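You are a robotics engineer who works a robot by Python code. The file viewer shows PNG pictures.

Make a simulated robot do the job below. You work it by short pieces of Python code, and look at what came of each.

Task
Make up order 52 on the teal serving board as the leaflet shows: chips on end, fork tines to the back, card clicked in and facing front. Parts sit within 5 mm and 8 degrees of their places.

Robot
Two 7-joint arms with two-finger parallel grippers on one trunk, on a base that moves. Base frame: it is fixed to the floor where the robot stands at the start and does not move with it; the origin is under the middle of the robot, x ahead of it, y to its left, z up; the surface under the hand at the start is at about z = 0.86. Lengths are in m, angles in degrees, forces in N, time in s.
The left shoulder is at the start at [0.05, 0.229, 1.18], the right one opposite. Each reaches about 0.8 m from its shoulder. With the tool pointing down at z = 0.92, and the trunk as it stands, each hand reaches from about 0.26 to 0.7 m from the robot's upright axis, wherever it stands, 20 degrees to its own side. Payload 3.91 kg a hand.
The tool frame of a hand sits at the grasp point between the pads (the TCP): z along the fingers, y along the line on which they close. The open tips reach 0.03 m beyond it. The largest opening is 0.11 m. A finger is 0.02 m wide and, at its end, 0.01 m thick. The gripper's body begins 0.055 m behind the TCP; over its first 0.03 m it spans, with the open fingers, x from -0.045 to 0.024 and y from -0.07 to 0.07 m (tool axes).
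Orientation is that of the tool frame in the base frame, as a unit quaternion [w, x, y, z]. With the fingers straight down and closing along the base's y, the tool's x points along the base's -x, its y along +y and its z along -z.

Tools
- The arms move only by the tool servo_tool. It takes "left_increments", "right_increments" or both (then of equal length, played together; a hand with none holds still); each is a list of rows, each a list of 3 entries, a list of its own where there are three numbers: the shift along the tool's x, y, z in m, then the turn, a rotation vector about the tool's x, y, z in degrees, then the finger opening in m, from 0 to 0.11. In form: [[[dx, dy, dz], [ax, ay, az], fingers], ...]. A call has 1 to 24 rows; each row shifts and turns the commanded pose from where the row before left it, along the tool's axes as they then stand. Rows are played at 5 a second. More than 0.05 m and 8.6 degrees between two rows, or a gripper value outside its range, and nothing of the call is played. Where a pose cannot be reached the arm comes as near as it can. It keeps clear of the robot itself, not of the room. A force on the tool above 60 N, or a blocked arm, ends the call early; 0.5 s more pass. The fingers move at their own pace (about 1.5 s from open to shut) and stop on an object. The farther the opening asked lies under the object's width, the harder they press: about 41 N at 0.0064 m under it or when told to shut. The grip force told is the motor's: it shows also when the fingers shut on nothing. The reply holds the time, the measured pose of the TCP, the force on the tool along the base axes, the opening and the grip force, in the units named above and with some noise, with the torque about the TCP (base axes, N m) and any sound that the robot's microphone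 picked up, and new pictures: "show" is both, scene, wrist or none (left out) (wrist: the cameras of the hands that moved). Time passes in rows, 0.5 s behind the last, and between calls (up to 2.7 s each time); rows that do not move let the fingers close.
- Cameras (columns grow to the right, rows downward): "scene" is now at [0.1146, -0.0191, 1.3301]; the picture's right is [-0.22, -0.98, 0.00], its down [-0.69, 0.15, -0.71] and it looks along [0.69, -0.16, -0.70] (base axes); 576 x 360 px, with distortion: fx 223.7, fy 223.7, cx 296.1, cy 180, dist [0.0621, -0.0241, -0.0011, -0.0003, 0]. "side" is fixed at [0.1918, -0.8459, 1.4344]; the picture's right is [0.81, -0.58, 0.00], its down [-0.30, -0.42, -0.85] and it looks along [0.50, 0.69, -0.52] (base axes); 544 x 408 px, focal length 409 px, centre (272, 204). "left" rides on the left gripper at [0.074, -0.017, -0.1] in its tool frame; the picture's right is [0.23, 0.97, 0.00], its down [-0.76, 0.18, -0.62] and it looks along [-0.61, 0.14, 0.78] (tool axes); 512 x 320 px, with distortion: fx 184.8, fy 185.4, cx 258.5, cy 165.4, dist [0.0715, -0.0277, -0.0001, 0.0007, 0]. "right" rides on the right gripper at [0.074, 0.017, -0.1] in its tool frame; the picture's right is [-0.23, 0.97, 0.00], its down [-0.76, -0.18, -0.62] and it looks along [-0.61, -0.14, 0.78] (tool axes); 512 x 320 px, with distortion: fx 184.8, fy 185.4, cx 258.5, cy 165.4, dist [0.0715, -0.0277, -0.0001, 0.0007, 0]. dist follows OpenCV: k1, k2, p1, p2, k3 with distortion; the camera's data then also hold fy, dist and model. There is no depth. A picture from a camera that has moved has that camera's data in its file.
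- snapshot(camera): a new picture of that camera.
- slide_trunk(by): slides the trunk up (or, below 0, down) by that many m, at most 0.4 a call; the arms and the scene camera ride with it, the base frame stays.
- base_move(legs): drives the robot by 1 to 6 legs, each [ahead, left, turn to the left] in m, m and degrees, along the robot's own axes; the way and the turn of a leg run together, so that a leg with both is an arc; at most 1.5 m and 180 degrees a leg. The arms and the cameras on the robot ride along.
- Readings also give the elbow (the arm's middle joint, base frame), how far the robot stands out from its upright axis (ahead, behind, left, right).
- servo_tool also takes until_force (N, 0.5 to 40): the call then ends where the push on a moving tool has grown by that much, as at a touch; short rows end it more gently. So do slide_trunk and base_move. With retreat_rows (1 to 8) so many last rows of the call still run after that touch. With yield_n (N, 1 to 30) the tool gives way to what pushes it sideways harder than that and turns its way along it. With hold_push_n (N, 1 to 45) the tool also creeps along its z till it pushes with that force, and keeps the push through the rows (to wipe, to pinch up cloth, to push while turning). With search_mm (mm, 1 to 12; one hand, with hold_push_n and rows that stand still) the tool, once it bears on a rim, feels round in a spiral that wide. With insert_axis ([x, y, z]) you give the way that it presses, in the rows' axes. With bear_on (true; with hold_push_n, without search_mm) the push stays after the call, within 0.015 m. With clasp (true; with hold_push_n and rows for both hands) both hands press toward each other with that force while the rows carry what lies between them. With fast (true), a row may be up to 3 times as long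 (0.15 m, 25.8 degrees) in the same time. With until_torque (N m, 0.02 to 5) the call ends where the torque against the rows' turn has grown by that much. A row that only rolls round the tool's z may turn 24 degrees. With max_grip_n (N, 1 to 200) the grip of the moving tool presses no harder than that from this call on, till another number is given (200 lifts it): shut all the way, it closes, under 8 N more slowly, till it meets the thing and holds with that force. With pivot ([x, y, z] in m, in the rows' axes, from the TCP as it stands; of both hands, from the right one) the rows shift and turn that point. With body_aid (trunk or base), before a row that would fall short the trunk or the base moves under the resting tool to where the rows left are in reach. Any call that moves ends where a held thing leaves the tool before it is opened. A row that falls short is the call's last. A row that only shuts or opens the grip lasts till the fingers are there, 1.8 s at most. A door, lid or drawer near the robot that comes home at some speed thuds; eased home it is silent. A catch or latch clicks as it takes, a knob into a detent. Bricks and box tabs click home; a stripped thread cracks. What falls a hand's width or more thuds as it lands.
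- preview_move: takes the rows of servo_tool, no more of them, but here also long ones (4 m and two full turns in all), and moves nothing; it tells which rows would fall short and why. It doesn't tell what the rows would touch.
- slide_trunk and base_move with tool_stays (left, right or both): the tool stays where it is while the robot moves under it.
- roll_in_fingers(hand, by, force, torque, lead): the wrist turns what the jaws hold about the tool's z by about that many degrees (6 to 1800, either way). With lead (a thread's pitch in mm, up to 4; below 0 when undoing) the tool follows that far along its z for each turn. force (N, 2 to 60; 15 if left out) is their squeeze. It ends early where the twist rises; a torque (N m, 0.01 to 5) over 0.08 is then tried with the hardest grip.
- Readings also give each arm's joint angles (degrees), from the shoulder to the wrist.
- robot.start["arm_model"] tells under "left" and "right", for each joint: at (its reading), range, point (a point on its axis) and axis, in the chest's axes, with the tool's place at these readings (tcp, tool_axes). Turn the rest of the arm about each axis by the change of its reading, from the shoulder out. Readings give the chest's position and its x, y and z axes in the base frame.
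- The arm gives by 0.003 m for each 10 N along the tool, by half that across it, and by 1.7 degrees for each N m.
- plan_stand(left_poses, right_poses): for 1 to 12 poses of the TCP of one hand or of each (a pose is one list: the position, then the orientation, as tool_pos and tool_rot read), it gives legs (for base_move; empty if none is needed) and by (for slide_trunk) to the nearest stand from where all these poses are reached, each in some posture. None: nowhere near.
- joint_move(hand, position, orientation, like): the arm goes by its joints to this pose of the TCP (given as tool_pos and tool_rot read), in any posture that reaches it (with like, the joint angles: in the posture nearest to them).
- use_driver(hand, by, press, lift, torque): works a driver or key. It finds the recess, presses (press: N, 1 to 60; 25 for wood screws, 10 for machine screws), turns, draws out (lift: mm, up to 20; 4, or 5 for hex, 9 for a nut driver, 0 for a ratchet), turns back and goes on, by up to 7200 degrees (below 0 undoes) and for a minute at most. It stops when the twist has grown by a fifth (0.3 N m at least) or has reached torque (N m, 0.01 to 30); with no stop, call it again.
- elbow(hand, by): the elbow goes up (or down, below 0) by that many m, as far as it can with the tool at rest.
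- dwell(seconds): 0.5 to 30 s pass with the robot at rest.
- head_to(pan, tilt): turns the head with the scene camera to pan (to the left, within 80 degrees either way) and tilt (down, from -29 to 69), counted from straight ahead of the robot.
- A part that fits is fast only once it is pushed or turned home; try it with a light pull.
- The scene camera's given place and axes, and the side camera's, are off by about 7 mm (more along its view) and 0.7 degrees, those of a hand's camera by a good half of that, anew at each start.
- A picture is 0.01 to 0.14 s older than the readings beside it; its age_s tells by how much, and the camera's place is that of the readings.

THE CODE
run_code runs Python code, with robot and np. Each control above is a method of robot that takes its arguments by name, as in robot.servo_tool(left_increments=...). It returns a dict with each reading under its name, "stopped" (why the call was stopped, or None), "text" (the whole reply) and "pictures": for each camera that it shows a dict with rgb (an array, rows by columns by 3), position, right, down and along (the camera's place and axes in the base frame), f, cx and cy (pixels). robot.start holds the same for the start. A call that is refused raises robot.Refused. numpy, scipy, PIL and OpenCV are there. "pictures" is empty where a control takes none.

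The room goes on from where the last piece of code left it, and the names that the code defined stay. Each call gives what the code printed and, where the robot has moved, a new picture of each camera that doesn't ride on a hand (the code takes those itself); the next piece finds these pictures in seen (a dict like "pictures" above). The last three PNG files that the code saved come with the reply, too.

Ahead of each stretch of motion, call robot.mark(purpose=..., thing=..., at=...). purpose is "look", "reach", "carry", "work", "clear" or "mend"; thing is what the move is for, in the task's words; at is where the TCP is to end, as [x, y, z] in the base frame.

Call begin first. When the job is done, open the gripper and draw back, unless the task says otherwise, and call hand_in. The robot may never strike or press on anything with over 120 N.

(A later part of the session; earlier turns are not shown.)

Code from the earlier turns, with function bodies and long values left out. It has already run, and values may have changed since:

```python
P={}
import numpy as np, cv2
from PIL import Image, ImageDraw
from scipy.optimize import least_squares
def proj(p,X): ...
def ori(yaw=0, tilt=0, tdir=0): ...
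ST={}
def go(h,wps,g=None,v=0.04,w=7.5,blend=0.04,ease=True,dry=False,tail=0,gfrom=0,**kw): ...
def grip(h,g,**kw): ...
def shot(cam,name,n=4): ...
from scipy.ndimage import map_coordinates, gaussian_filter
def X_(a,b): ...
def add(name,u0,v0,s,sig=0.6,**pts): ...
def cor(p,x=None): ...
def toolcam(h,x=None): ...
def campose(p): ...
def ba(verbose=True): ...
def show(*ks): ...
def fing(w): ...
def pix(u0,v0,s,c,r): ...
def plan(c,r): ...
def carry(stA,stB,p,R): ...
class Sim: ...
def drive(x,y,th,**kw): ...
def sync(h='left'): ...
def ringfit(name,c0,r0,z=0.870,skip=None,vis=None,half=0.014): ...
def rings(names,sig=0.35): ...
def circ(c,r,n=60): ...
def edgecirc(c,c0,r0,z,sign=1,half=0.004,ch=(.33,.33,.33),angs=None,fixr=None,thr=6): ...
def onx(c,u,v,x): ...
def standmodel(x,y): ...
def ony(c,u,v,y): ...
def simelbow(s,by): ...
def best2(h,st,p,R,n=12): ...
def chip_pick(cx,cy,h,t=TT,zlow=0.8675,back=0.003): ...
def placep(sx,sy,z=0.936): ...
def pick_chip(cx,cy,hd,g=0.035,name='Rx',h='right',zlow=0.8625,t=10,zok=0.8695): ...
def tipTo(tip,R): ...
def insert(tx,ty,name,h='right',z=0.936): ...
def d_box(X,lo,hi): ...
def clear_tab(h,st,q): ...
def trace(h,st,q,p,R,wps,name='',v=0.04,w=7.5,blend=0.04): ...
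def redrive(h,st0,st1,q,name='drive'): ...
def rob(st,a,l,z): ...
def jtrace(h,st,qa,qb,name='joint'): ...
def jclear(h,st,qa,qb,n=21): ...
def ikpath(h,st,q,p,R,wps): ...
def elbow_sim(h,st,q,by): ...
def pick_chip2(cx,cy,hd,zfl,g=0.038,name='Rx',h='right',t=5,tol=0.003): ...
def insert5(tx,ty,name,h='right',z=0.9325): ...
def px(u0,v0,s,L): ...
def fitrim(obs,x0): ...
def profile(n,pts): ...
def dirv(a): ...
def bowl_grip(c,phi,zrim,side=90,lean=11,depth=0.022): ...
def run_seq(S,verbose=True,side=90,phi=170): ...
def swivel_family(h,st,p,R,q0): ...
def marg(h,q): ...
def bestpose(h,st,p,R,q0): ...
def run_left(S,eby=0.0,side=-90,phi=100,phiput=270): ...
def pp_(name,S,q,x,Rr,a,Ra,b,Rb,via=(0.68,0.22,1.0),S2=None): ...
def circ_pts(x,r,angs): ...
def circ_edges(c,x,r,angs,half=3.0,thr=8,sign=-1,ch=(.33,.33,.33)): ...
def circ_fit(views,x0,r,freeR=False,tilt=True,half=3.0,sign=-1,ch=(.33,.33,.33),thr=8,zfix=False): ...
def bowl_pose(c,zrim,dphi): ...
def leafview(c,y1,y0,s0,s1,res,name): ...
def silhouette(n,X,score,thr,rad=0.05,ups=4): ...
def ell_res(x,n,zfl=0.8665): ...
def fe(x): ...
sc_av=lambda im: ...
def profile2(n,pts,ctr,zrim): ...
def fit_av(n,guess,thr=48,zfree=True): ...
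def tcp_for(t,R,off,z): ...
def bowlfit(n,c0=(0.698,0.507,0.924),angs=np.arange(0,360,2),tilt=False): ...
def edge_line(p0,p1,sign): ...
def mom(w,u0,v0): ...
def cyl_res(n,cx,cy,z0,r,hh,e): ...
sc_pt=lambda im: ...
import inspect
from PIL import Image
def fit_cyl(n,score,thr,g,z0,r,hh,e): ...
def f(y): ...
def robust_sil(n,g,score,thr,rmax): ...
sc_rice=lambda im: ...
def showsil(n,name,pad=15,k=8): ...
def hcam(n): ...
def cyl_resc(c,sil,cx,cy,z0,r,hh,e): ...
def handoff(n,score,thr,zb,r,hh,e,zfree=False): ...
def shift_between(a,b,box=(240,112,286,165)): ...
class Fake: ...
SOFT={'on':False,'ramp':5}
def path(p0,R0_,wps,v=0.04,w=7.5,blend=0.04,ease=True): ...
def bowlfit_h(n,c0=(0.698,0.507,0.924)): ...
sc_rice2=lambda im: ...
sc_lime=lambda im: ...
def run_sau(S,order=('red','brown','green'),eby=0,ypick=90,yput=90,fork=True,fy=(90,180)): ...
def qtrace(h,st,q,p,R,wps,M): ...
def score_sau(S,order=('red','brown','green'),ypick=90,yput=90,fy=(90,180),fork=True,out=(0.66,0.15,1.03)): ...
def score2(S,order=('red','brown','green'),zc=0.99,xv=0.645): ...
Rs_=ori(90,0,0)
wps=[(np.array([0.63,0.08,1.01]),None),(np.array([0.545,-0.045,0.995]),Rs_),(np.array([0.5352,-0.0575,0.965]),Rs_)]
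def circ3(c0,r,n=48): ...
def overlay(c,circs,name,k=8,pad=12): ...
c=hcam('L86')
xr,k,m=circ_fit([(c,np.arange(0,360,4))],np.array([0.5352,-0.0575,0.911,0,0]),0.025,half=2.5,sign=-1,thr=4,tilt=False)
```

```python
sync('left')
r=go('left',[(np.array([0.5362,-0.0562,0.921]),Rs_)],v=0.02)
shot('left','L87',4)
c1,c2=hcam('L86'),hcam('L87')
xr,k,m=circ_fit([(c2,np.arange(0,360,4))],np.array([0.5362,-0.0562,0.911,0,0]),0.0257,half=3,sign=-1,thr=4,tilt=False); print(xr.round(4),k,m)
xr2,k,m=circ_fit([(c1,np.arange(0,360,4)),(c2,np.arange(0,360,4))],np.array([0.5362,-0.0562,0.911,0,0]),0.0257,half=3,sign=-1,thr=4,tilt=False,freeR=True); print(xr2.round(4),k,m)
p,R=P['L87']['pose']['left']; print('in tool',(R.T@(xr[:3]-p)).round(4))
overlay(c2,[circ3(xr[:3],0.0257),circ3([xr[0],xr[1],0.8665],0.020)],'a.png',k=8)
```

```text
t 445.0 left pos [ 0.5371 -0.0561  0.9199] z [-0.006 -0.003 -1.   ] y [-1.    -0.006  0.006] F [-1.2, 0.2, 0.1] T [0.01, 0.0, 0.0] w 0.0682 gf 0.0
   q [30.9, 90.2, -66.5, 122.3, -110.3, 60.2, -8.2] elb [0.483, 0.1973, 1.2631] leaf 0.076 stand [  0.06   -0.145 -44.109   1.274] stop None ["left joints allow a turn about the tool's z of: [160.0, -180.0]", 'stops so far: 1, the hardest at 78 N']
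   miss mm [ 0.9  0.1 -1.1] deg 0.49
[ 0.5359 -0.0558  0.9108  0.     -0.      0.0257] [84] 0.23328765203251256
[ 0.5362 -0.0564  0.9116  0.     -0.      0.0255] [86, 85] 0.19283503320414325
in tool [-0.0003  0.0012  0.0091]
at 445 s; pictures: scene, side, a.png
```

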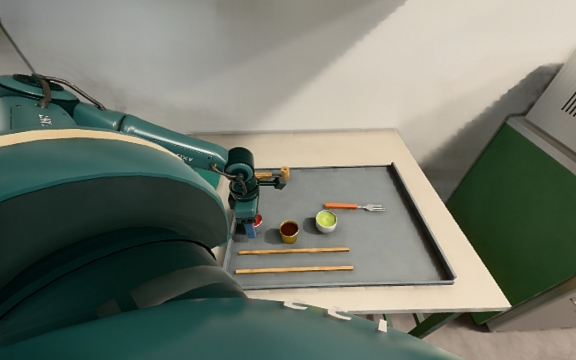

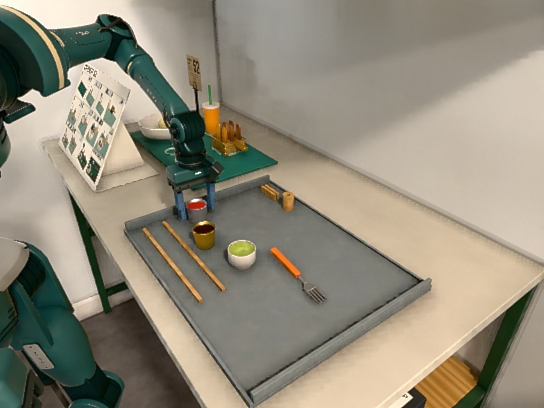

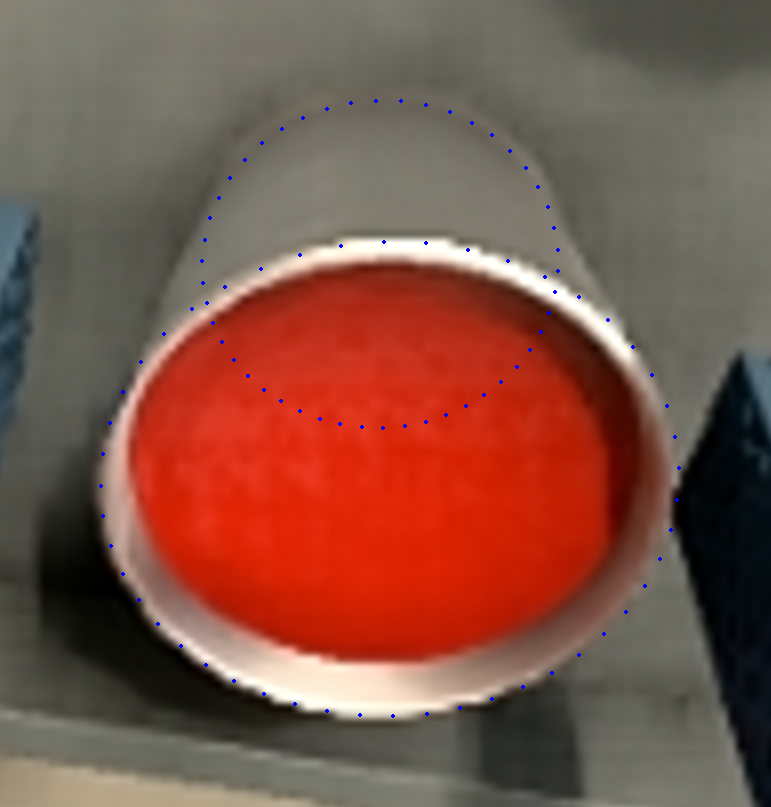

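```python
r=grip('left',0.0,max_grip_n=16)
shot('left','L88',2)
def cup_in_hand(n,rr,zr,sign=-1,angs=None,ch=(0.33,0.33,0.33),tilt=True):
    p,R=P[n]['pose']['left']; c=hcam(n)
    if angs is None: angs=np.r_[np.arange(30,150,3),np.arange(200,340,3)]
    x,k,m=circ_fit([(c,angs)],np.array([*(p+R@np.array([0,0,zr])),0,0]),rr,half=3,sign=sign,thr=4,tilt=tilt,ch=ch)
    o=R.T@(x[:3]-p); print(n,'in tool',o.round(4),'tilt',np.degrees(x[3:5]).round(1),k,round(m,2)); return o,x
cup_in_hand('L88',0.0255,0.009); cup_in_hand('L88',0.0255,0.009,tilt=False)
if ST['left_gripper_force']>9 and ST['left_width']>0.046:
    robot.mark(purpose='carry',thing='red sauce',at=[0.655,0.196,0.925])
    sync('left'); SOFT['ramp']=3
    p=np.array(ST['left_tool_pos'])
    r=go('left',[(p+np.array([0,0,0.045]),Rs_)],v=0.02)
    shot('left','L89',3)
    cup_in_hand('L89',0.0255,0.009); cup_in_hand('L89',0.0255,0.009,tilt=False)
    Image.fromarray(P['L89']['rgb']).resize((1024,640)).save('a.png')
```

```text
t 446.3 left pos [ 0.5374 -0.0561  0.9198] z [-0.008 -0.003 -1.   ] y [-1.    -0.006  0.008] F [0.3, 0.2, 0.5] T [0.02, 0.01, -0.01] w 0.05 gf 15.0
   q [31.0, 90.3, -66.4, 122.4, -110.1, 60.3, -8.2] elb [0.4803, 0.195, 1.2645] leaf 0.076 stand [  0.06   -0.145 -44.109   1.274] stop None ["left joints allow a turn about the tool's z of: [160.0, -180.0]", 'stops so far: 1, the hardest at 78 N']
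L88 in tool [-0.0004  0.0005  0.0102] tilt [ 1.6 -0.9] [87] 0.11
L88 in tool [0.0004 0.0001 0.0088] tilt [ 0. -0.] [87] 0.11
t 447.8 left pos [ 0.5366 -0.056   0.9661] z [-0.001 -0.004 -1.   ] y [-1.     0.003  0.001] F [0.5, 0.1, -0.5] T [0.0, 0.01, -0.03] w 0.05 gf 14.5
   q [33.8, 95.4, -62.6, 127.3, -104.7, 64.4, -9.7] elb [0.4725, 0.2065, 1.2868] leaf 0.099 stand [  0.06   -0.145 -44.109   1.274] stop None ["left joints allow a turn about the tool's z of: [160.0, -180.0]", 'stops so far: 1, the hardest at 78 N']
   miss mm [-1.4 -0.3  1.4] deg 0.30
L89 in tool [-0.0006  0.0005  0.0104] tilt [ 1.5 -1. ] [76] 0.1
L89 in tool [0.0003 0.0002 0.009 ] tilt [ 0. -0.] [77] 0.19
at 448 s; pictures: scene, side, a.png
```

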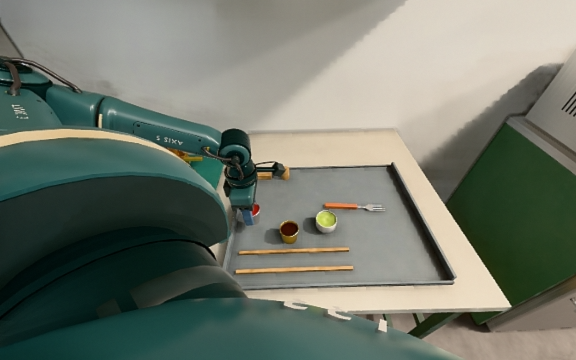

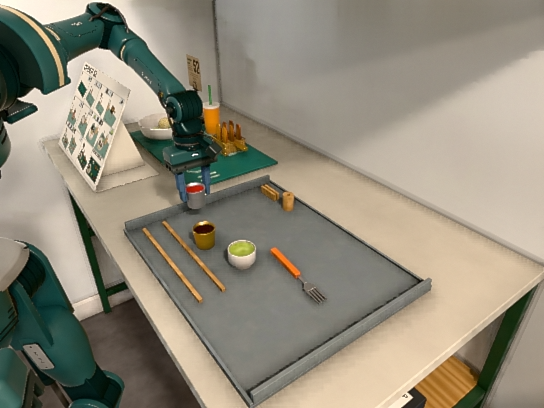

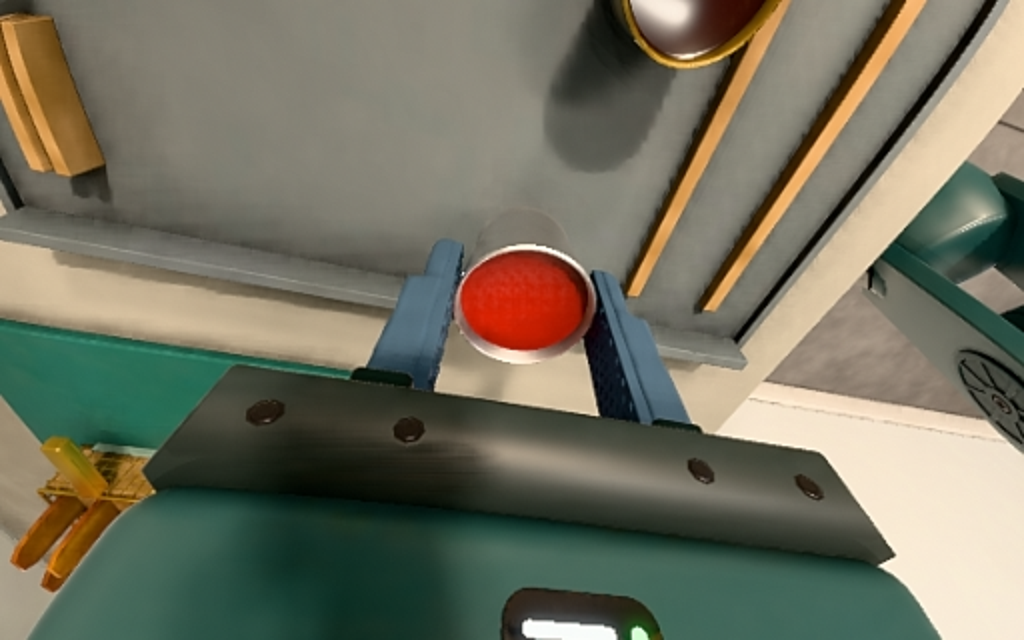

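```python
sync('left'); SOFT['ramp']=4
wps=[(np.array([0.60,0.06,0.985]),None),(np.array([0.6550,0.185,0.98]),Rs_),(np.array([0.6550,0.196,0.962]),Rs_)]
go('left',wps,v=0.032,dry=True)
r=go('left',wps,v=0.032)
shot('left','L90',4)
cup_in_hand('L90',0.0255,0.009,tilt=False)
Image.fromarray(P['L90']['rgb']).resize((1024,640)).save('a.png')
```

```text
sim n 14 err 0.0000 marg 17 leaf 0.070 q [ 38. 110. -84.  88. -67.  49. -76.] elbow [0.427 0.234 1.344]
every row is in reach
t 451.1 left pos [0.652  0.1963 0.9618] z [ 0.003  0.003 -1.   ] y [-1.    -0.007 -0.003] F [0.1, -0.3, -0.8] T [-0.03, -0.01, -0.02] w 0.05 gf 14.4
   q [40.3, 110.1, -85.1, 88.4, -68.5, 49.3, -74.6] elb [0.4245, 0.2405, 1.3414] leaf 0.067 stand [  0.06   -0.144 -44.109   1.273] stop None ["left joints allow a turn about the tool's z of: [100.0, -330.0]", 'stops so far: 1, the hardest at 78 N']
   miss mm [-3.   0.3 -0.2] deg 0.47
L90 in tool [0.0005 0.0001 0.0085] tilt [ 0. -0.] [87] 0.11
at 451 s; pictures: scene, side, a.png
```

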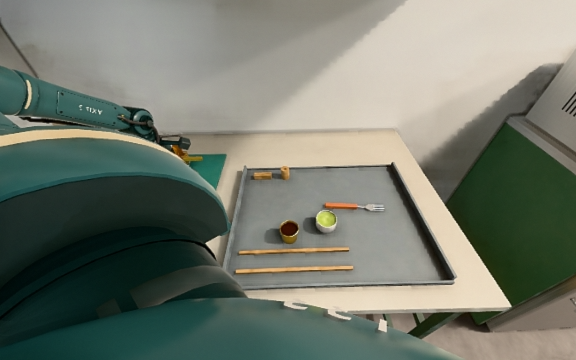

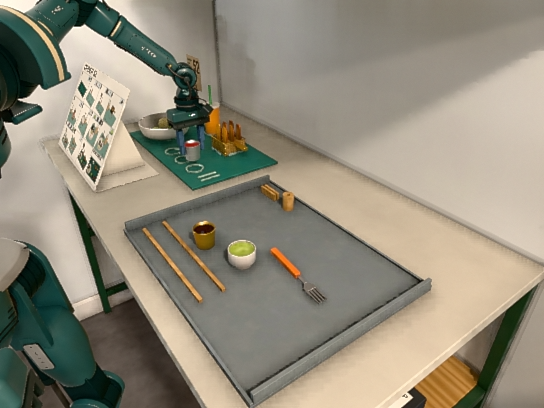

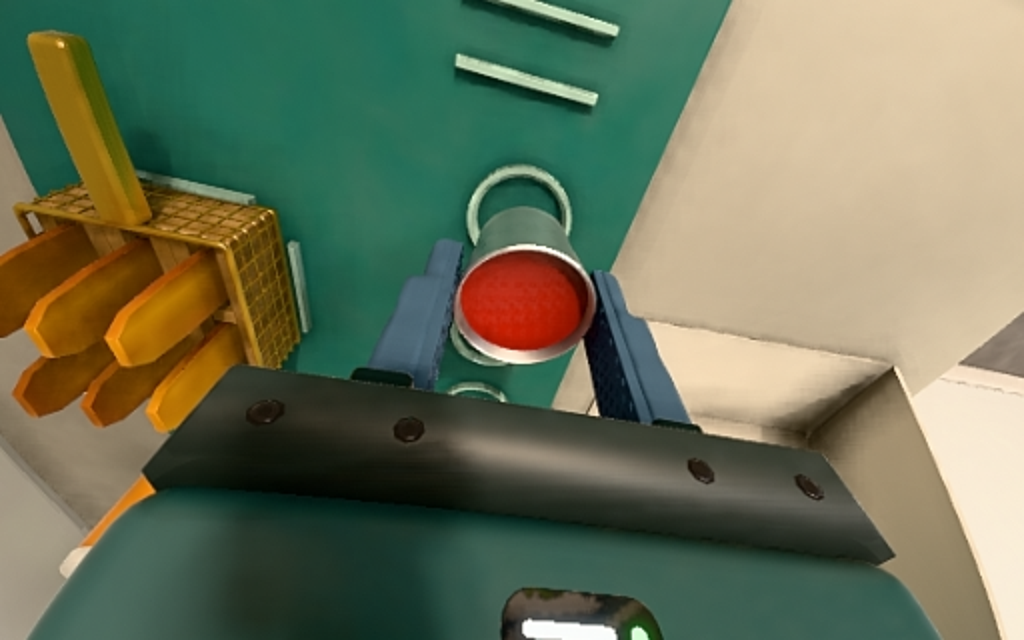

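```python
def ridge_ring(c,c0,angs,r0=0.025,z=0.8752,half=0.007,free=False):
    g_=c['rgb'].astype(np.float32); I=g_[...,0]
    cc=np.array(c0,float); rr=r0
    for it in range(3):
        pts=[];ws=[]
        for a in np.radians(angs):
            t=np.linspace(rr-half,rr+half,57); X=np.c_[cc[0]+t*np.cos(a),cc[1]+t*np.sin(a),np.full(len(t),z)]; uv=proj(c,X)
            v=map_coordinates(I,[uv[:,1],uv[:,0]],order=1); lo=v.min(); hi=v.max()
            if hi-lo<40: continue
            i=v.argmax(); th=(hi+lo)/2; a0=i; 
            while a0>0 and v[a0]>th: a0-=1
            a1=i
            while a1<len(t)-1 and v[a1]>th: a1+=1
            if a0==0 or a1==len(t)-1: continue
            t0=np.interp(th,[v[a0],v[a0+1]],[t[a0],t[a0+1]]); t1=np.interp(th,[v[a1],v[a1-1]],[t[a1],t[a1-1]])
            tm=(t0+t1)/2; pts.append([cc[0]+tm*np.cos(a),cc[1]+tm*np.sin(a)]); ws.append(t1-t0)
        pts=np.array(pts)
        s=least_squares(lambda y:np.r_[np.linalg.norm(pts-y[:2],axis=1)-y[2],(y[2]-r0)*(0.01 if free else 100)],[*cc,rr],loss='cauchy',f_scale=0.0003,x_scale=0.01)
        cc=s.x[:2]; rr=s.x[2]
    print('ring',cc.round(4),'r %.4f n %d w %.4f res %.5f'%(rr,len(pts),np.median(ws),np.median(np.abs(s.fun)))); return cc
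for nm,b in [('s1',(0.6552,0.3522)),('s2',(0.6552,0.274)),('s3',(0.6554,0.196))]:
    ridge_ring(hcam('L85'),b,np.arange(0,360,4),free=True)
c=hcam('L90')
cr=ridge_ring(c,(0.655,0.196),np.arange(170,375,4)); ridge_ring(c,(0.655,0.196),np.arange(170,375,4),free=True)
overlay(c,[circ3([*cr,0.8752],0.023),circ3([*cr,0.8752],0.027)],'a.png',k=12)
```

```text
ring [0.6554 0.3511] r 0.0249 n 87 w 0.0048 res 0.00014
ring [0.6557 0.2735] r 0.0249 n 90 w 0.0046 res 0.00008
ring [0.656  0.1959] r 0.0249 n 48 w 0.0048 res 0.00010
ring [0.6537 0.1958] r 0.0250 n 49 w 0.0040 res 0.00014
ring [0.6538 0.1955] r 0.0248 n 49 w 0.0040 res 0.00008
at 451 s; pictures: a.png
```

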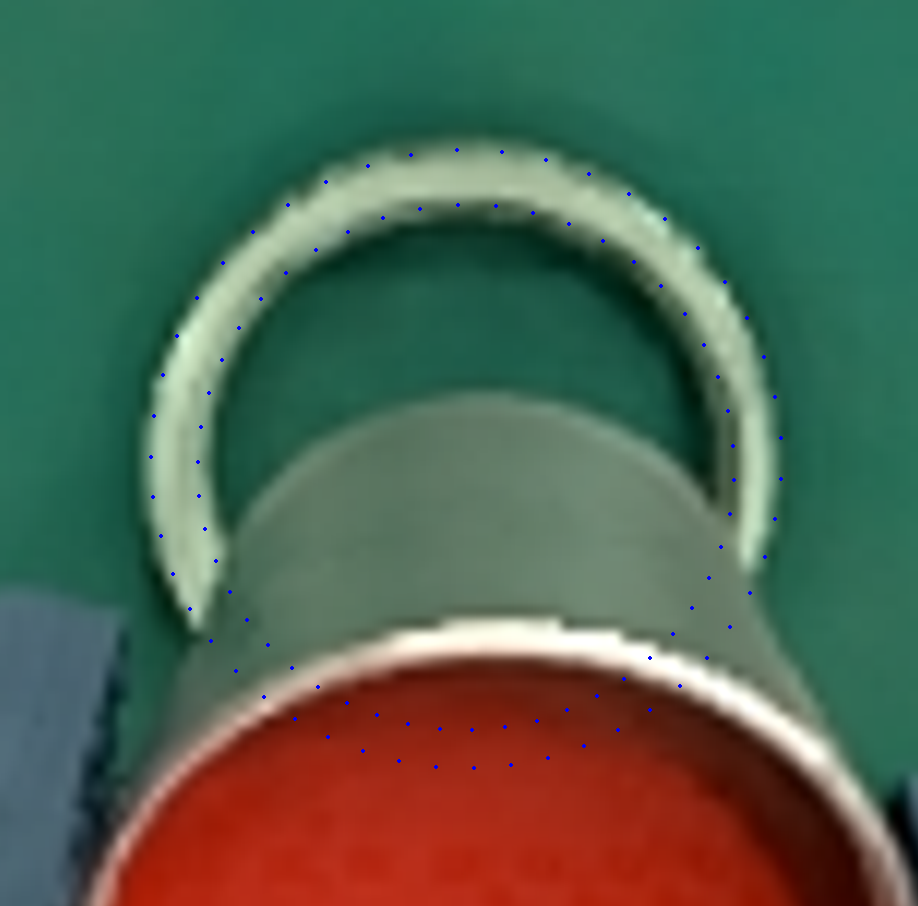

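```python
def place_cup(tag,cr,off,zb,Rq,n1,n2,angs=np.arange(185,356,4)):
    # off: cup centre in the tool (x,y); zb: cup bottom along tool z
    sync('left'); SOFT['ramp']=2
    pT=np.array([*cr,0])-Rq@np.array([off[0],off[1],0]); pT[2]=0.8705+zb+0.011
    go('left',[(pT,Rq)],v=0.015)
    shot('left',n1,3); p,R=P[n1]['pose']['left']
    c2=ridge_ring(hcam(n1),cr,angs); e=c2-(p+R@np.array([off[0],off[1],zb]))[:2]; print('err mm',(e*1000).round(1))
    overlay(hcam(n1),[circ3([*c2,0.8752],0.023),circ3([*c2,0.8752],0.027),circ3(p+R@np.array([off[0],off[1],zb]),0.0205)],'a.png',k=10)
    return c2,e
offS=np.array([0.0004,0.0001]); zbS=0.0533
c2,e_=place_cup('red',cr+[0.0004,0],offS,zbS,Rs_,'L91','L92')
```

```text
t 452.1 left pos [0.6518 0.1979 0.9371] z [ 0.  0. -1.] y [-1.     0.006  0.   ] F [-0.3, -0.2, -0.6] T [0.01, 0.01, -0.03] w 0.05 gf 14.4
   q [39.6, 107.1, -87.8, 86.2, -67.7, 45.9, -75.9] elb [0.4328, 0.2316, 1.329] leaf 0.055 stand [  0.06   -0.144 -44.109   1.273] stop None ["left joints allow a turn about the tool's z of: [90.0, -330.0]", 'stops so far: 1, the hardest at 78 N']
   miss mm [-2.4  1.7  2.3] deg 0.32
ring [0.6544 0.196 ] r 0.0250 n 39 w 0.0040 res 0.00015
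err mm [ 2.7 -1.5]
at 452 s; pictures: scene, side, a.png
```

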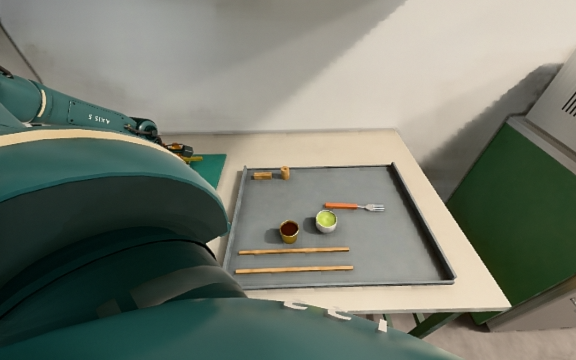

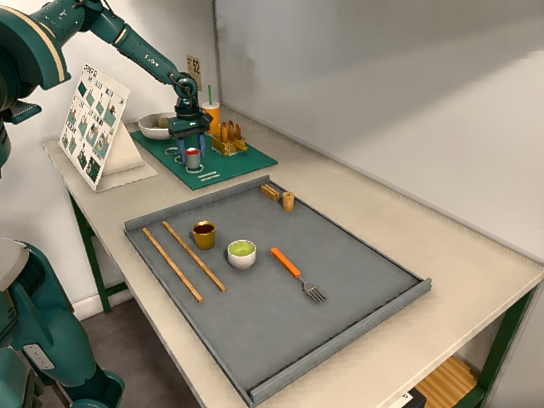

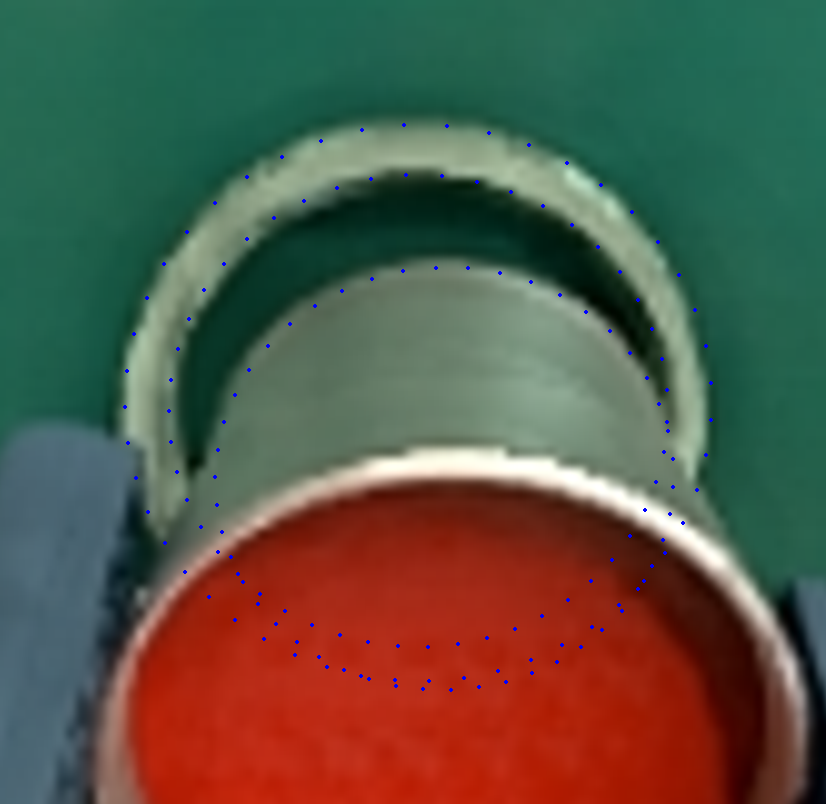

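```python
def seat_cup(e_,off,zb,Rq,n2,cr,gain=1.0,angs=np.arange(200,341,4)):
    sync('left'); p=np.array(ST['left_tool_pos']); d_=np.r_[e_*gain,0]; zt=0.8705+zb
    go('left',[(p+d_+[0,0,-0.002],Rq),(np.r_[(p+d_)[:2],zt-0.005],Rq)],v=0.0025,ease=False,blend=0.001,until_force=2.5)
    shot('left',n2,3); p,R=P[n2]['pose']['left']
    print('bottom z %.4f'%(p[2]-zb))
    c2=ridge_ring(hcam(n2),cr,angs); e=c2-(p+R@np.array([off[0],off[1],zb]))[:2]; print('err mm',(e*1000).round(1))
    overlay(hcam(n2),[circ3([*c2,0.8752],0.023),circ3([*c2,0.8752],0.027),circ3(p+R@np.array([off[0],off[1],zb]),0.0205)],'a.png',k=10)
    return c2,e
c3_,e3_=seat_cup(e_,offS,zbS,Rs_,'L92',c2)
cup_in_hand('L92',0.0255,0.009,tilt=False)
```

```text
t 453.8 left pos [0.6568 0.1954 0.9289] z [ 0.001 -0.007 -1.   ] y [-1.    -0.003 -0.001] F [0.7, -0.2, -1.0] T [-0.01, -0.03, -0.03] w 0.05 gf 14.5
   q [39.6, 105.5, -88.1, 84.3, -66.8, 45.6, -76.3] elb [0.4383, 0.2299, 1.3218] leaf 0.054 stand [  0.06   -0.144 -44.113   1.273] stop stopped in row 6 (left hand): the force on the tool changed by as much as was asked; the commanded pose now lies on the row's line, as far along as the tool got ["left joints allow a turn about the tool's z of: [90.0, -320.0]", 'stops so far: 1, the hardest at 78 N', "stopped in row 6 (left hand): the force on the tool changed by as much as was asked; the commanded pose now lies on the row's line, as far along as the tool got"]
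   miss mm [ 2.2 -1.2 10.1] deg 0.44
bottom z 0.8756
ring [0.655  0.1953] r 0.0250 n 25 w 0.0039 res 0.00007
err mm [-1.8  0.7]
L92 in tool [0.0003 0.0001 0.009 ] tilt [ 0. -0.] [87] 0.11
at 454 s; pictures: scene, side, a.png
```

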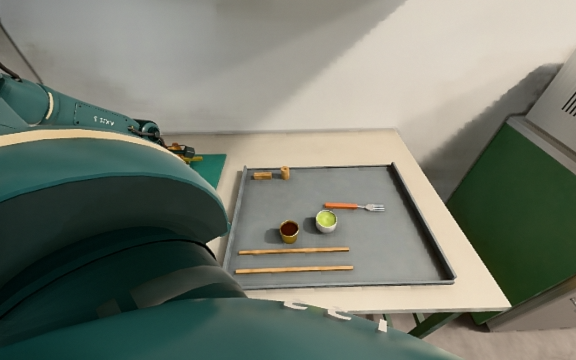

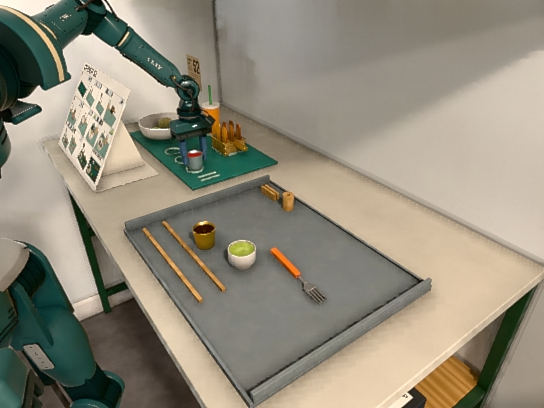

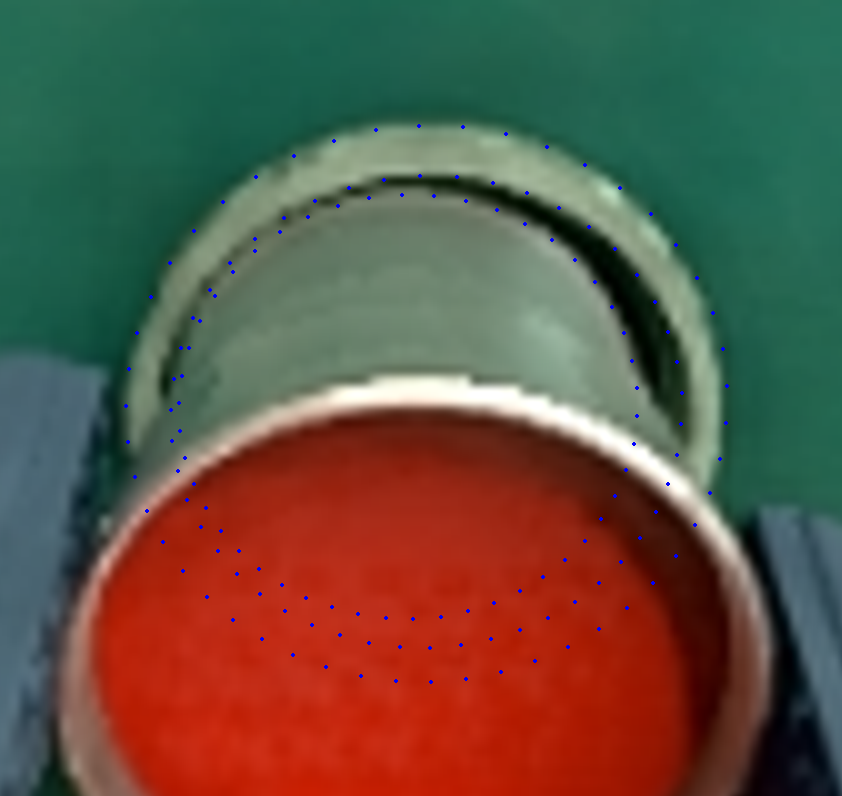

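```python
def seat2(e_,off,zb,Rq,n2,cr,gain=0.8,angs=np.arange(200,341,4),rb=0.0205):
    sync('left'); p=np.array(ST['left_tool_pos']); d_=np.r_[e_*gain,0]; zt=0.8705+zb
    go('left',[(p+d_,Rq),(np.r_[(p+d_)[:2],zt-0.005],Rq)],v=0.002,ease=False,blend=0.0005,until_force=3)
    shot('left',n2,3); p,R=P[n2]['pose']['left']
    print('bottom z %.4f'%(p[2]-zb))
    c2=ridge_ring(hcam(n2),cr,angs); e=c2-(p+R@np.array([off[0],off[1],zb]))[:2]; print('err mm',(e*1000).round(1))
    overlay(hcam(n2),[circ3([*c2,0.8752],0.023),circ3([*c2,0.8752],0.027),circ3(p+R@np.array([off[0],off[1],zb]),rb)],'a.png',k=10)
    return c2,e
c3_,e3_=seat2(e3_,offS,zbS,Rs_,'L93',c2)
```

```text
t 455.4 left pos [0.6554 0.1967 0.9252] z [ 0.003  0.003 -1.   ] y [-1.    -0.006 -0.003] F [0.6, -0.3, 0.4] T [0.0, 0.02, 0.01] w 0.05 gf 14.7
   q [39.0, 105.1, -88.4, 84.3, -67.3, 44.8, -75.7] elb [0.44, 0.2295, 1.3229] leaf 0.051 stand [  0.06   -0.144 -44.109   1.273] stop stopped in row 5 (left hand): the force on the tool changed by as much as was asked; the commanded pose now lies on the row's line, as far along as the tool got ["left joints allow a turn about the tool's z of: [90.0, -320.0]", 'stops so far: 1, the hardest at 78 N', "stopped in row 5 (left hand): the force on the tool changed by as much as was asked; the commanded pose now lies on the row's line, as far along as the tool got"]
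   miss mm [-1.4  1.9  6.4] deg 0.40
bottom z 0.8719
ring [0.6551 0.1958] r 0.0250 n 36 w 0.0037 res 0.00008
err mm [-0.4 -0.7]
at 455 s; pictures: scene, side, a.png
```

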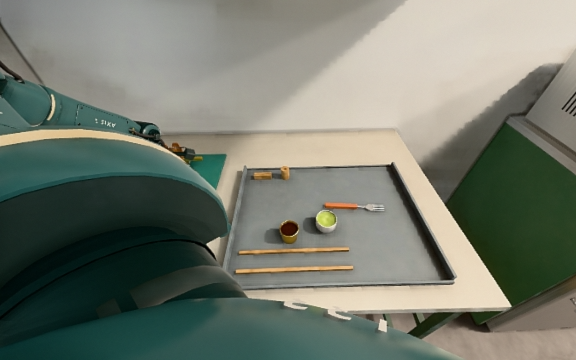

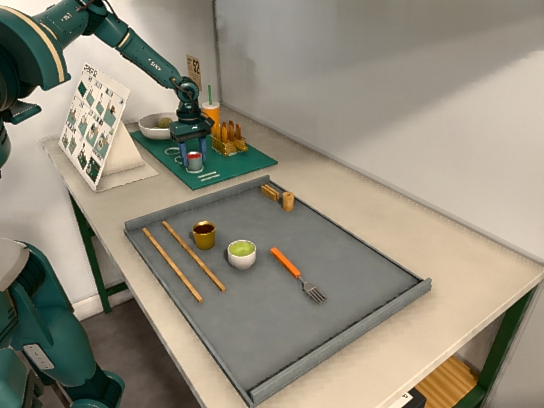

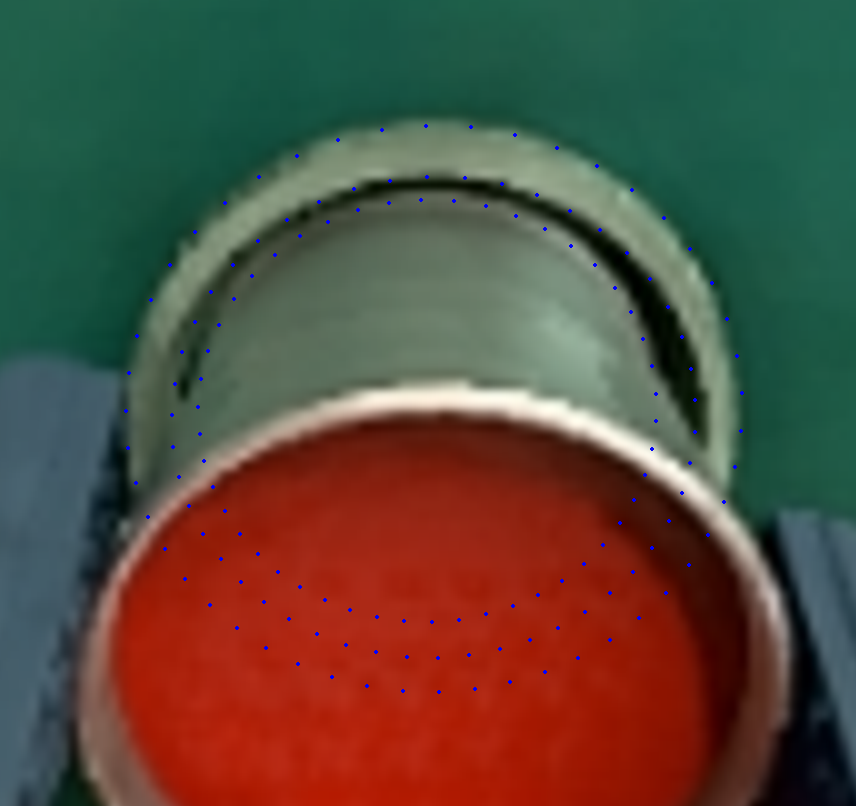

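```python
robot.mark(purpose='clear',thing='red sauce',at=[0.655,0.196,0.985])
grip('left',0.068)
sync('left'); SOFT['ramp']=2
p=np.array(ST['left_tool_pos'])
r=go('left',[(p+np.array([0,0,0.055]),Rs_)],v=0.03)
shot('left','L94',4)
c=hcam('L94')
xr,k,m=circ_fit([(c,np.arange(0,360,4))],np.array([0.6552,0.196,0.915,0,0]),0.0255,half=3,sign=-1,thr=4,tilt=True); print(xr[:3].round(4),np.degrees(xr[3:5]).round(1),k,m)
xr,k,m=circ_fit([(c,np.arange(0,360,4))],np.array([0.6552,0.196,0.915,0,0]),0.0255,half=3,sign=-1,thr=4,tilt=False); print(xr[:3].round(4),np.degrees(xr[3:5]).round(1),k,m)
ridge_ring(c,(0.655,0.196),np.arange(205,336,4))
Image.fromarray(P['L94']['rgb']).resize((1024,640)).save('a.png')
sync('left')
wps=[(np.array([0.63,0.08,1.01]),None),(np.array([0.515,-0.14,0.995]),Rs_),(np.array([0.5038,-0.1575,0.965]),Rs_)]
go('left',wps+[(np.array([0.5038,-0.1575,0.921]),Rs_)],g=0.068,dry=True)
```

```text
t 456.4 left pos [0.6554 0.1966 0.9252] z [ 0.003  0.003 -1.   ] y [-1.    -0.006 -0.003] F [0.1, -0.2, 0.9] T [-0.02, 0.0, 0.0] w 0.0681 gf 0.0
   q [39.0, 105.1, -88.4, 84.4, -67.3, 44.8, -75.7] elb [0.44, 0.2295, 1.3229] leaf 0.051 stand [  0.06   -0.144 -44.109   1.273] stop None ["left joints allow a turn about the tool's z of: [90.0, -320.0]", 'stops so far: 1, the hardest at 78 N']
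t 457.7 left pos [0.6577 0.1966 0.9793] z [-0.006 -0.003 -1.   ] y [-1.     0.003  0.006] F [-0.3, 0.0, 0.6] T [-0.01, -0.01, -0.02] w 0.0681 gf 0.1
   q [39.7, 111.4, -82.4, 87.9, -67.0, 52.4, -76.5] elb [0.421, 0.236, 1.3481] leaf 0.076 stand [  0.06   -0.144 -44.109   1.273] stop None ["left joints allow a turn about the tool's z of: [100.0, -330.0]", 'stops so far: 1, the hardest at 78 N']
   miss mm [ 2.1  0.4 -0.1] deg 0.40
[0.6561 0.1953 0.9153] [ 0.1 -0.2] [88] 0.11158543435234324
[0.6561 0.1953 0.9154] [ 0. -0.] [88] 0.1046616829099267
ring [0.6558 0.1948] r 0.0250 n 25 w 0.0034 res 0.00006
sim n 14 err 0.0001 marg 16 leaf 0.044 q [  31.   69.  -57.  122. -118.   80.    4.] elbow [0.507 0.137 1.171]
every row is in reach
at 458 s; pictures: scene, side, a.png
```

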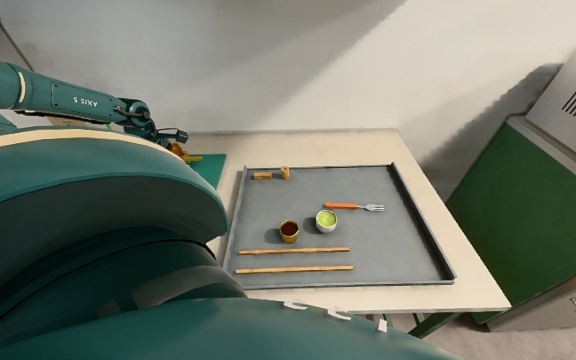

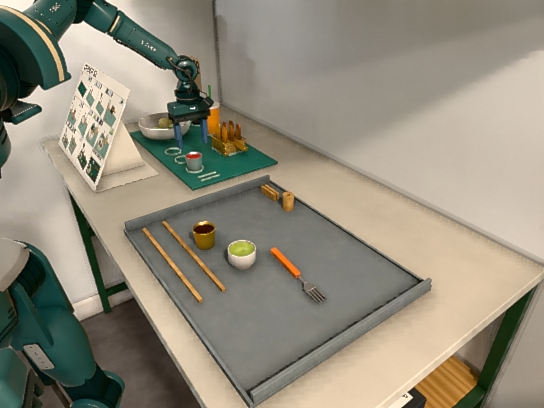

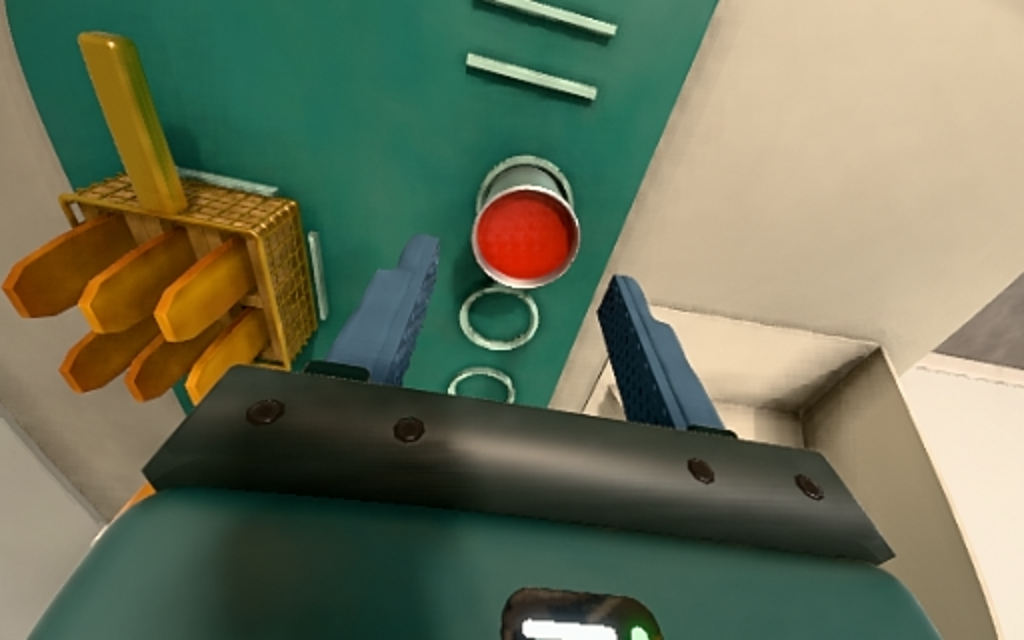

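```python
robot.mark(purpose='reach',thing='brown sauce',at=[0.504,-0.1575,0.921])
sync('left')
r=go('left',wps,g=0.068)
shot('left','L95',4)
c=hcam('L95')
xr,k,m=circ_fit([(c,np.arange(0,360,4))],np.array([0.5038,-0.1575,0.912,0,0]),0.0255,half=3,sign=-1,thr=4,tilt=False,ch=(0.7,0.5,-0.8)); print(xr.round(4),k,m)
overlay(c,[circ3(xr[:3],0.0255),circ3([xr[0],xr[1],0.8665],0.0205)],'b.png',k=10)
Image.fromarray(P['L95']['rgb']).resize((1024,640)).save('a.png')
```

```text
t 460.6 left pos [ 0.504  -0.157   0.9631] z [ 0.006  0.003 -1.   ] y [-1.     0.003 -0.006] F [0.1, 0.6, 0.3] T [0.0, -0.02, 0.02] w 0.0681 gf 0.0
   q [37.5, 72.1, -57.5, 126.6, -112.9, 84.2, 5.2] elb [0.5109, 0.1402, 1.1878] leaf 0.051 stand [  0.06   -0.145 -44.109   1.273] stop None ["left joints allow a turn about the tool's z of: [180.0, -170.0]", 'stops so far: 1, the hardest at 78 N']
   miss mm [ 0.2  0.5 -1.9] deg 0.40
[ 0.5042 -0.1568  0.9135 -0.      0.      0.0255] [90] 0.10129044668075367
at 461 s; pictures: scene, side, b.png, a.png
```

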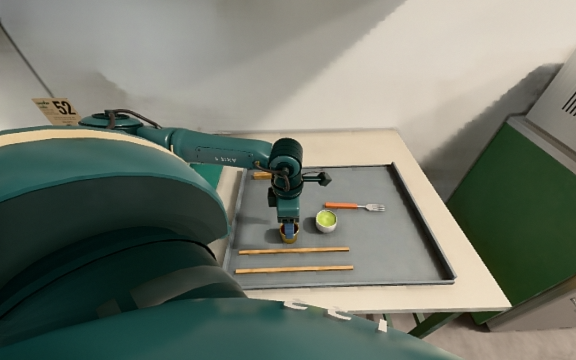

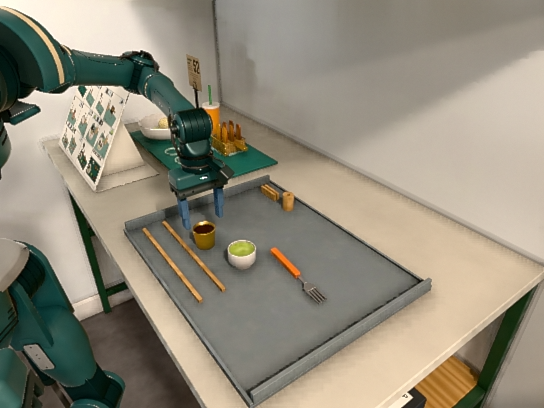

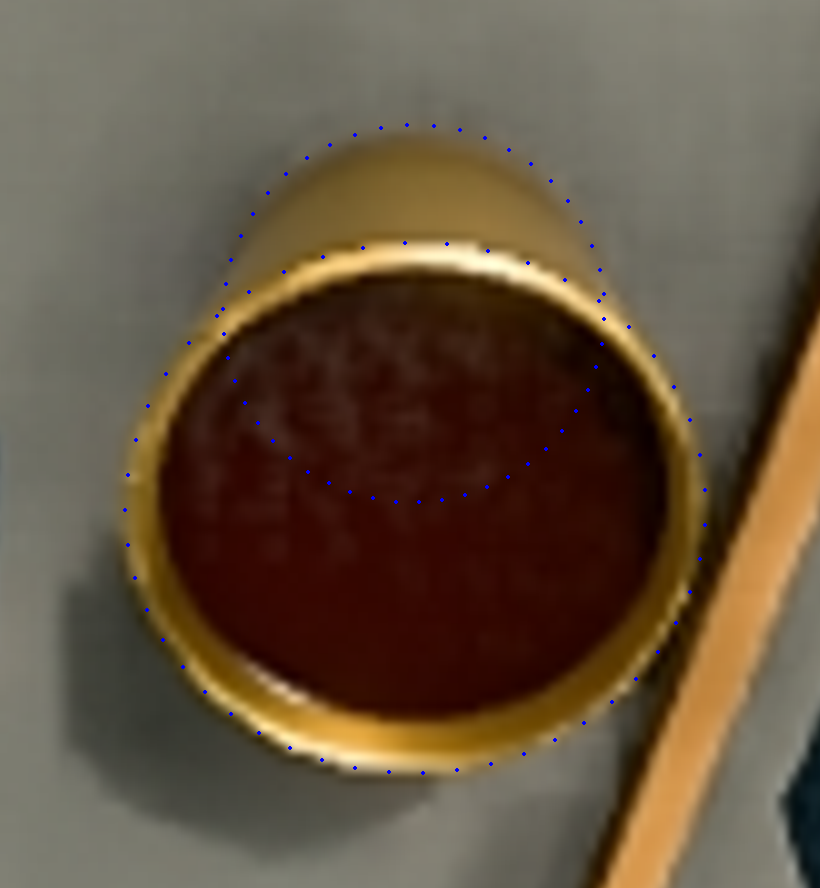

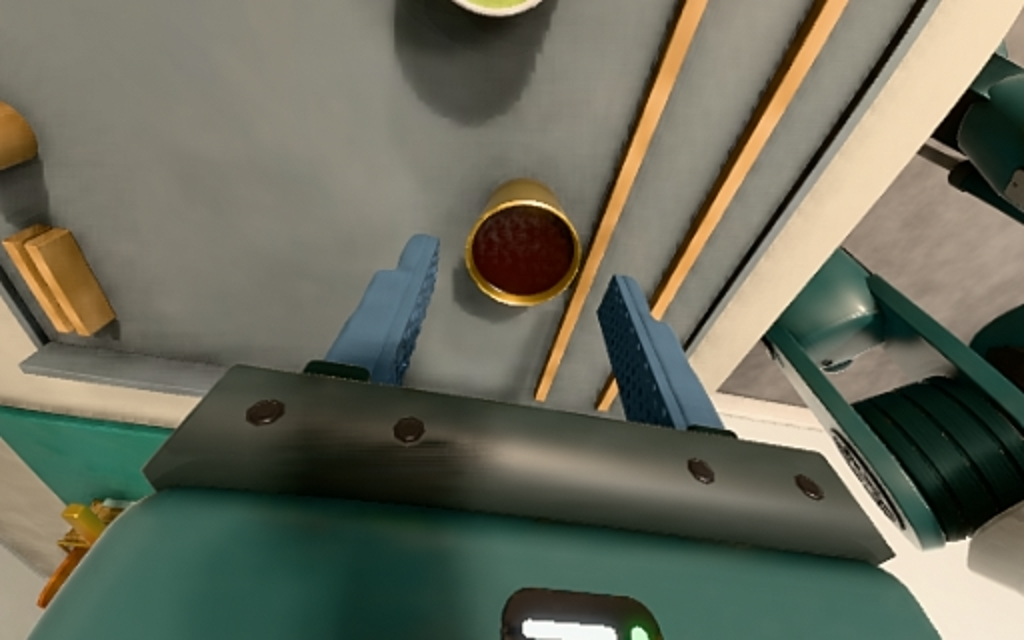

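```python
chB=(0.7,0.5,-0.8)
sync('left'); SOFT['ramp']=2
r=go('left',[(np.array([0.5040,-0.1560,0.921]),Rs_)],v=0.02)
shot('left','L96',3)
o,x=cup_in_hand('L96',0.0255,0.009,tilt=False,ch=chB,angs=np.arange(0,360,4))
if np.abs(o[:2]).max()<0.003:
    r=grip('left',0.0,max_grip_n=16)
    shot('left','L97',2)
    cup_in_hand('L97',0.0255,0.009,ch=chB); cup_in_hand('L97',0.0255,0.009,tilt=False,ch=chB)
    zbB=ST['left_tool_pos'][2]-0.8665
    if ST['left_gripper_force']>9 and ST['left_width']>0.046:
        robot.mark(purpose='carry',thing='brown sauce',at=[0.655,0.274,0.925])
        sync('left'); SOFT['ramp']=3
        p=np.array(ST['left_tool_pos'])
        r=go('left',[(p+np.array([0,0,0.045]),Rs_)],v=0.02)
        shot('left','L98',3)
        cup_in_hand('L98',0.0255,0.009,ch=chB); oB,_=cup_in_hand('L98',0.0255,0.009,tilt=False,ch=chB)
        p,R=P['L98']['pose']['left']
        overlay(hcam('L98'),[circ3(p+R@oB,0.0255),circ3(p+R@np.array([oB[0],oB[1],zbB]),0.0205)],'a.png',k=8)
        sync('left'); SOFT['ramp']=4
        wps=[(np.array([0.53,-0.10,1.0]),None),(np.array([0.64,0.10,1.01]),None),(np.array([0.6552,0.265,0.995]),Rs_),(np.array([0.6552,0.274,0.965]),Rs_)]
        go('left',wps,v=0.034,dry=True)
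```

```text
t 461.9 left pos [ 0.5019 -0.1563  0.9204] z [-0.003 -0.    -1.   ] y [-1.    -0.006  0.003] F [0.1, -0.1, -0.3] T [-0.01, -0.02, 0.04] w 0.0681 gf 0.0
   q [33.4, 70.1, -60.2, 122.8, -117.8, 79.1, 4.9] elb [0.5073, 0.1365, 1.1753] leaf 0.046 stand [  0.06   -0.145 -44.109   1.273] stop None ["left joints allow a turn about the tool's z of: [180.0, -170.0]", 'stops so far: 1, the hardest at 78 N']
   miss mm [-2.1 -0.3 -0.6] deg 0.36
L96 in tool [ 0.0013 -0.0019  0.009 ] tilt [ 0. -0.] [86] 0.2
t 463.4 left pos [ 0.5017 -0.1557  0.9222] z [-0.003 -0.    -1.   ] y [-1.    -0.006  0.003] F [1.1, 0.0, -0.3] T [0.01, 0.01, -0.04] w 0.0498 gf 15.2
   q [33.4, 70.1, -60.1, 122.8, -117.6, 79.2, 4.9] elb [0.5098, 0.1381, 1.1761] leaf 0.046 stand [  0.06   -0.145 -44.109   1.273] stop None ["left joints allow a turn about the tool's z of: [180.0, -170.0]", 'stops so far: 1, the hardest at 78 N']
L97 in tool [0.0013 0.     0.0099] tilt [ 0.3 -0.6] [86] 0.1
L97 in tool [ 0.0015 -0.0001  0.0096] tilt [ 0. -0.] [87] 0.1
t 464.9 left pos [ 0.5016 -0.1545  0.9666] z [-0.003 -0.    -1.   ] y [-1.    -0.006  0.003] F [0.3, 0.5, -0.9] T [-0.04, -0.01, -0.04] w 0.0498 gf 15.1
   q [37.1, 73.0, -56.5, 127.4, -111.6, 84.3, 5.5] elb [0.5097, 0.1432, 1.1955] leaf 0.050 stand [  0.06   -0.145 -44.109   1.273] stop None ["left joints allow a turn about the tool's z of: [180.0, -170.0]", 'stops so far: 1, the hardest at 78 N']
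   miss mm [-1.2  1.8  0.4] deg 0.36
L98 in tool [0.0011 0.0002 0.0103] tilt [ 0.6 -0.5] [83] 0.11
L98 in tool [0.0014 0.0001 0.0098] tilt [ 0. -0.] [84] 0.2
sim n 19 err 0.0000 marg 15 leaf 0.049 q [ 43. 110. -94.  75. -56.  51. -94.] elbow [0.418 0.242 1.337]
every row is in reach
at 465 s; pictures: scene, side, a.png
```

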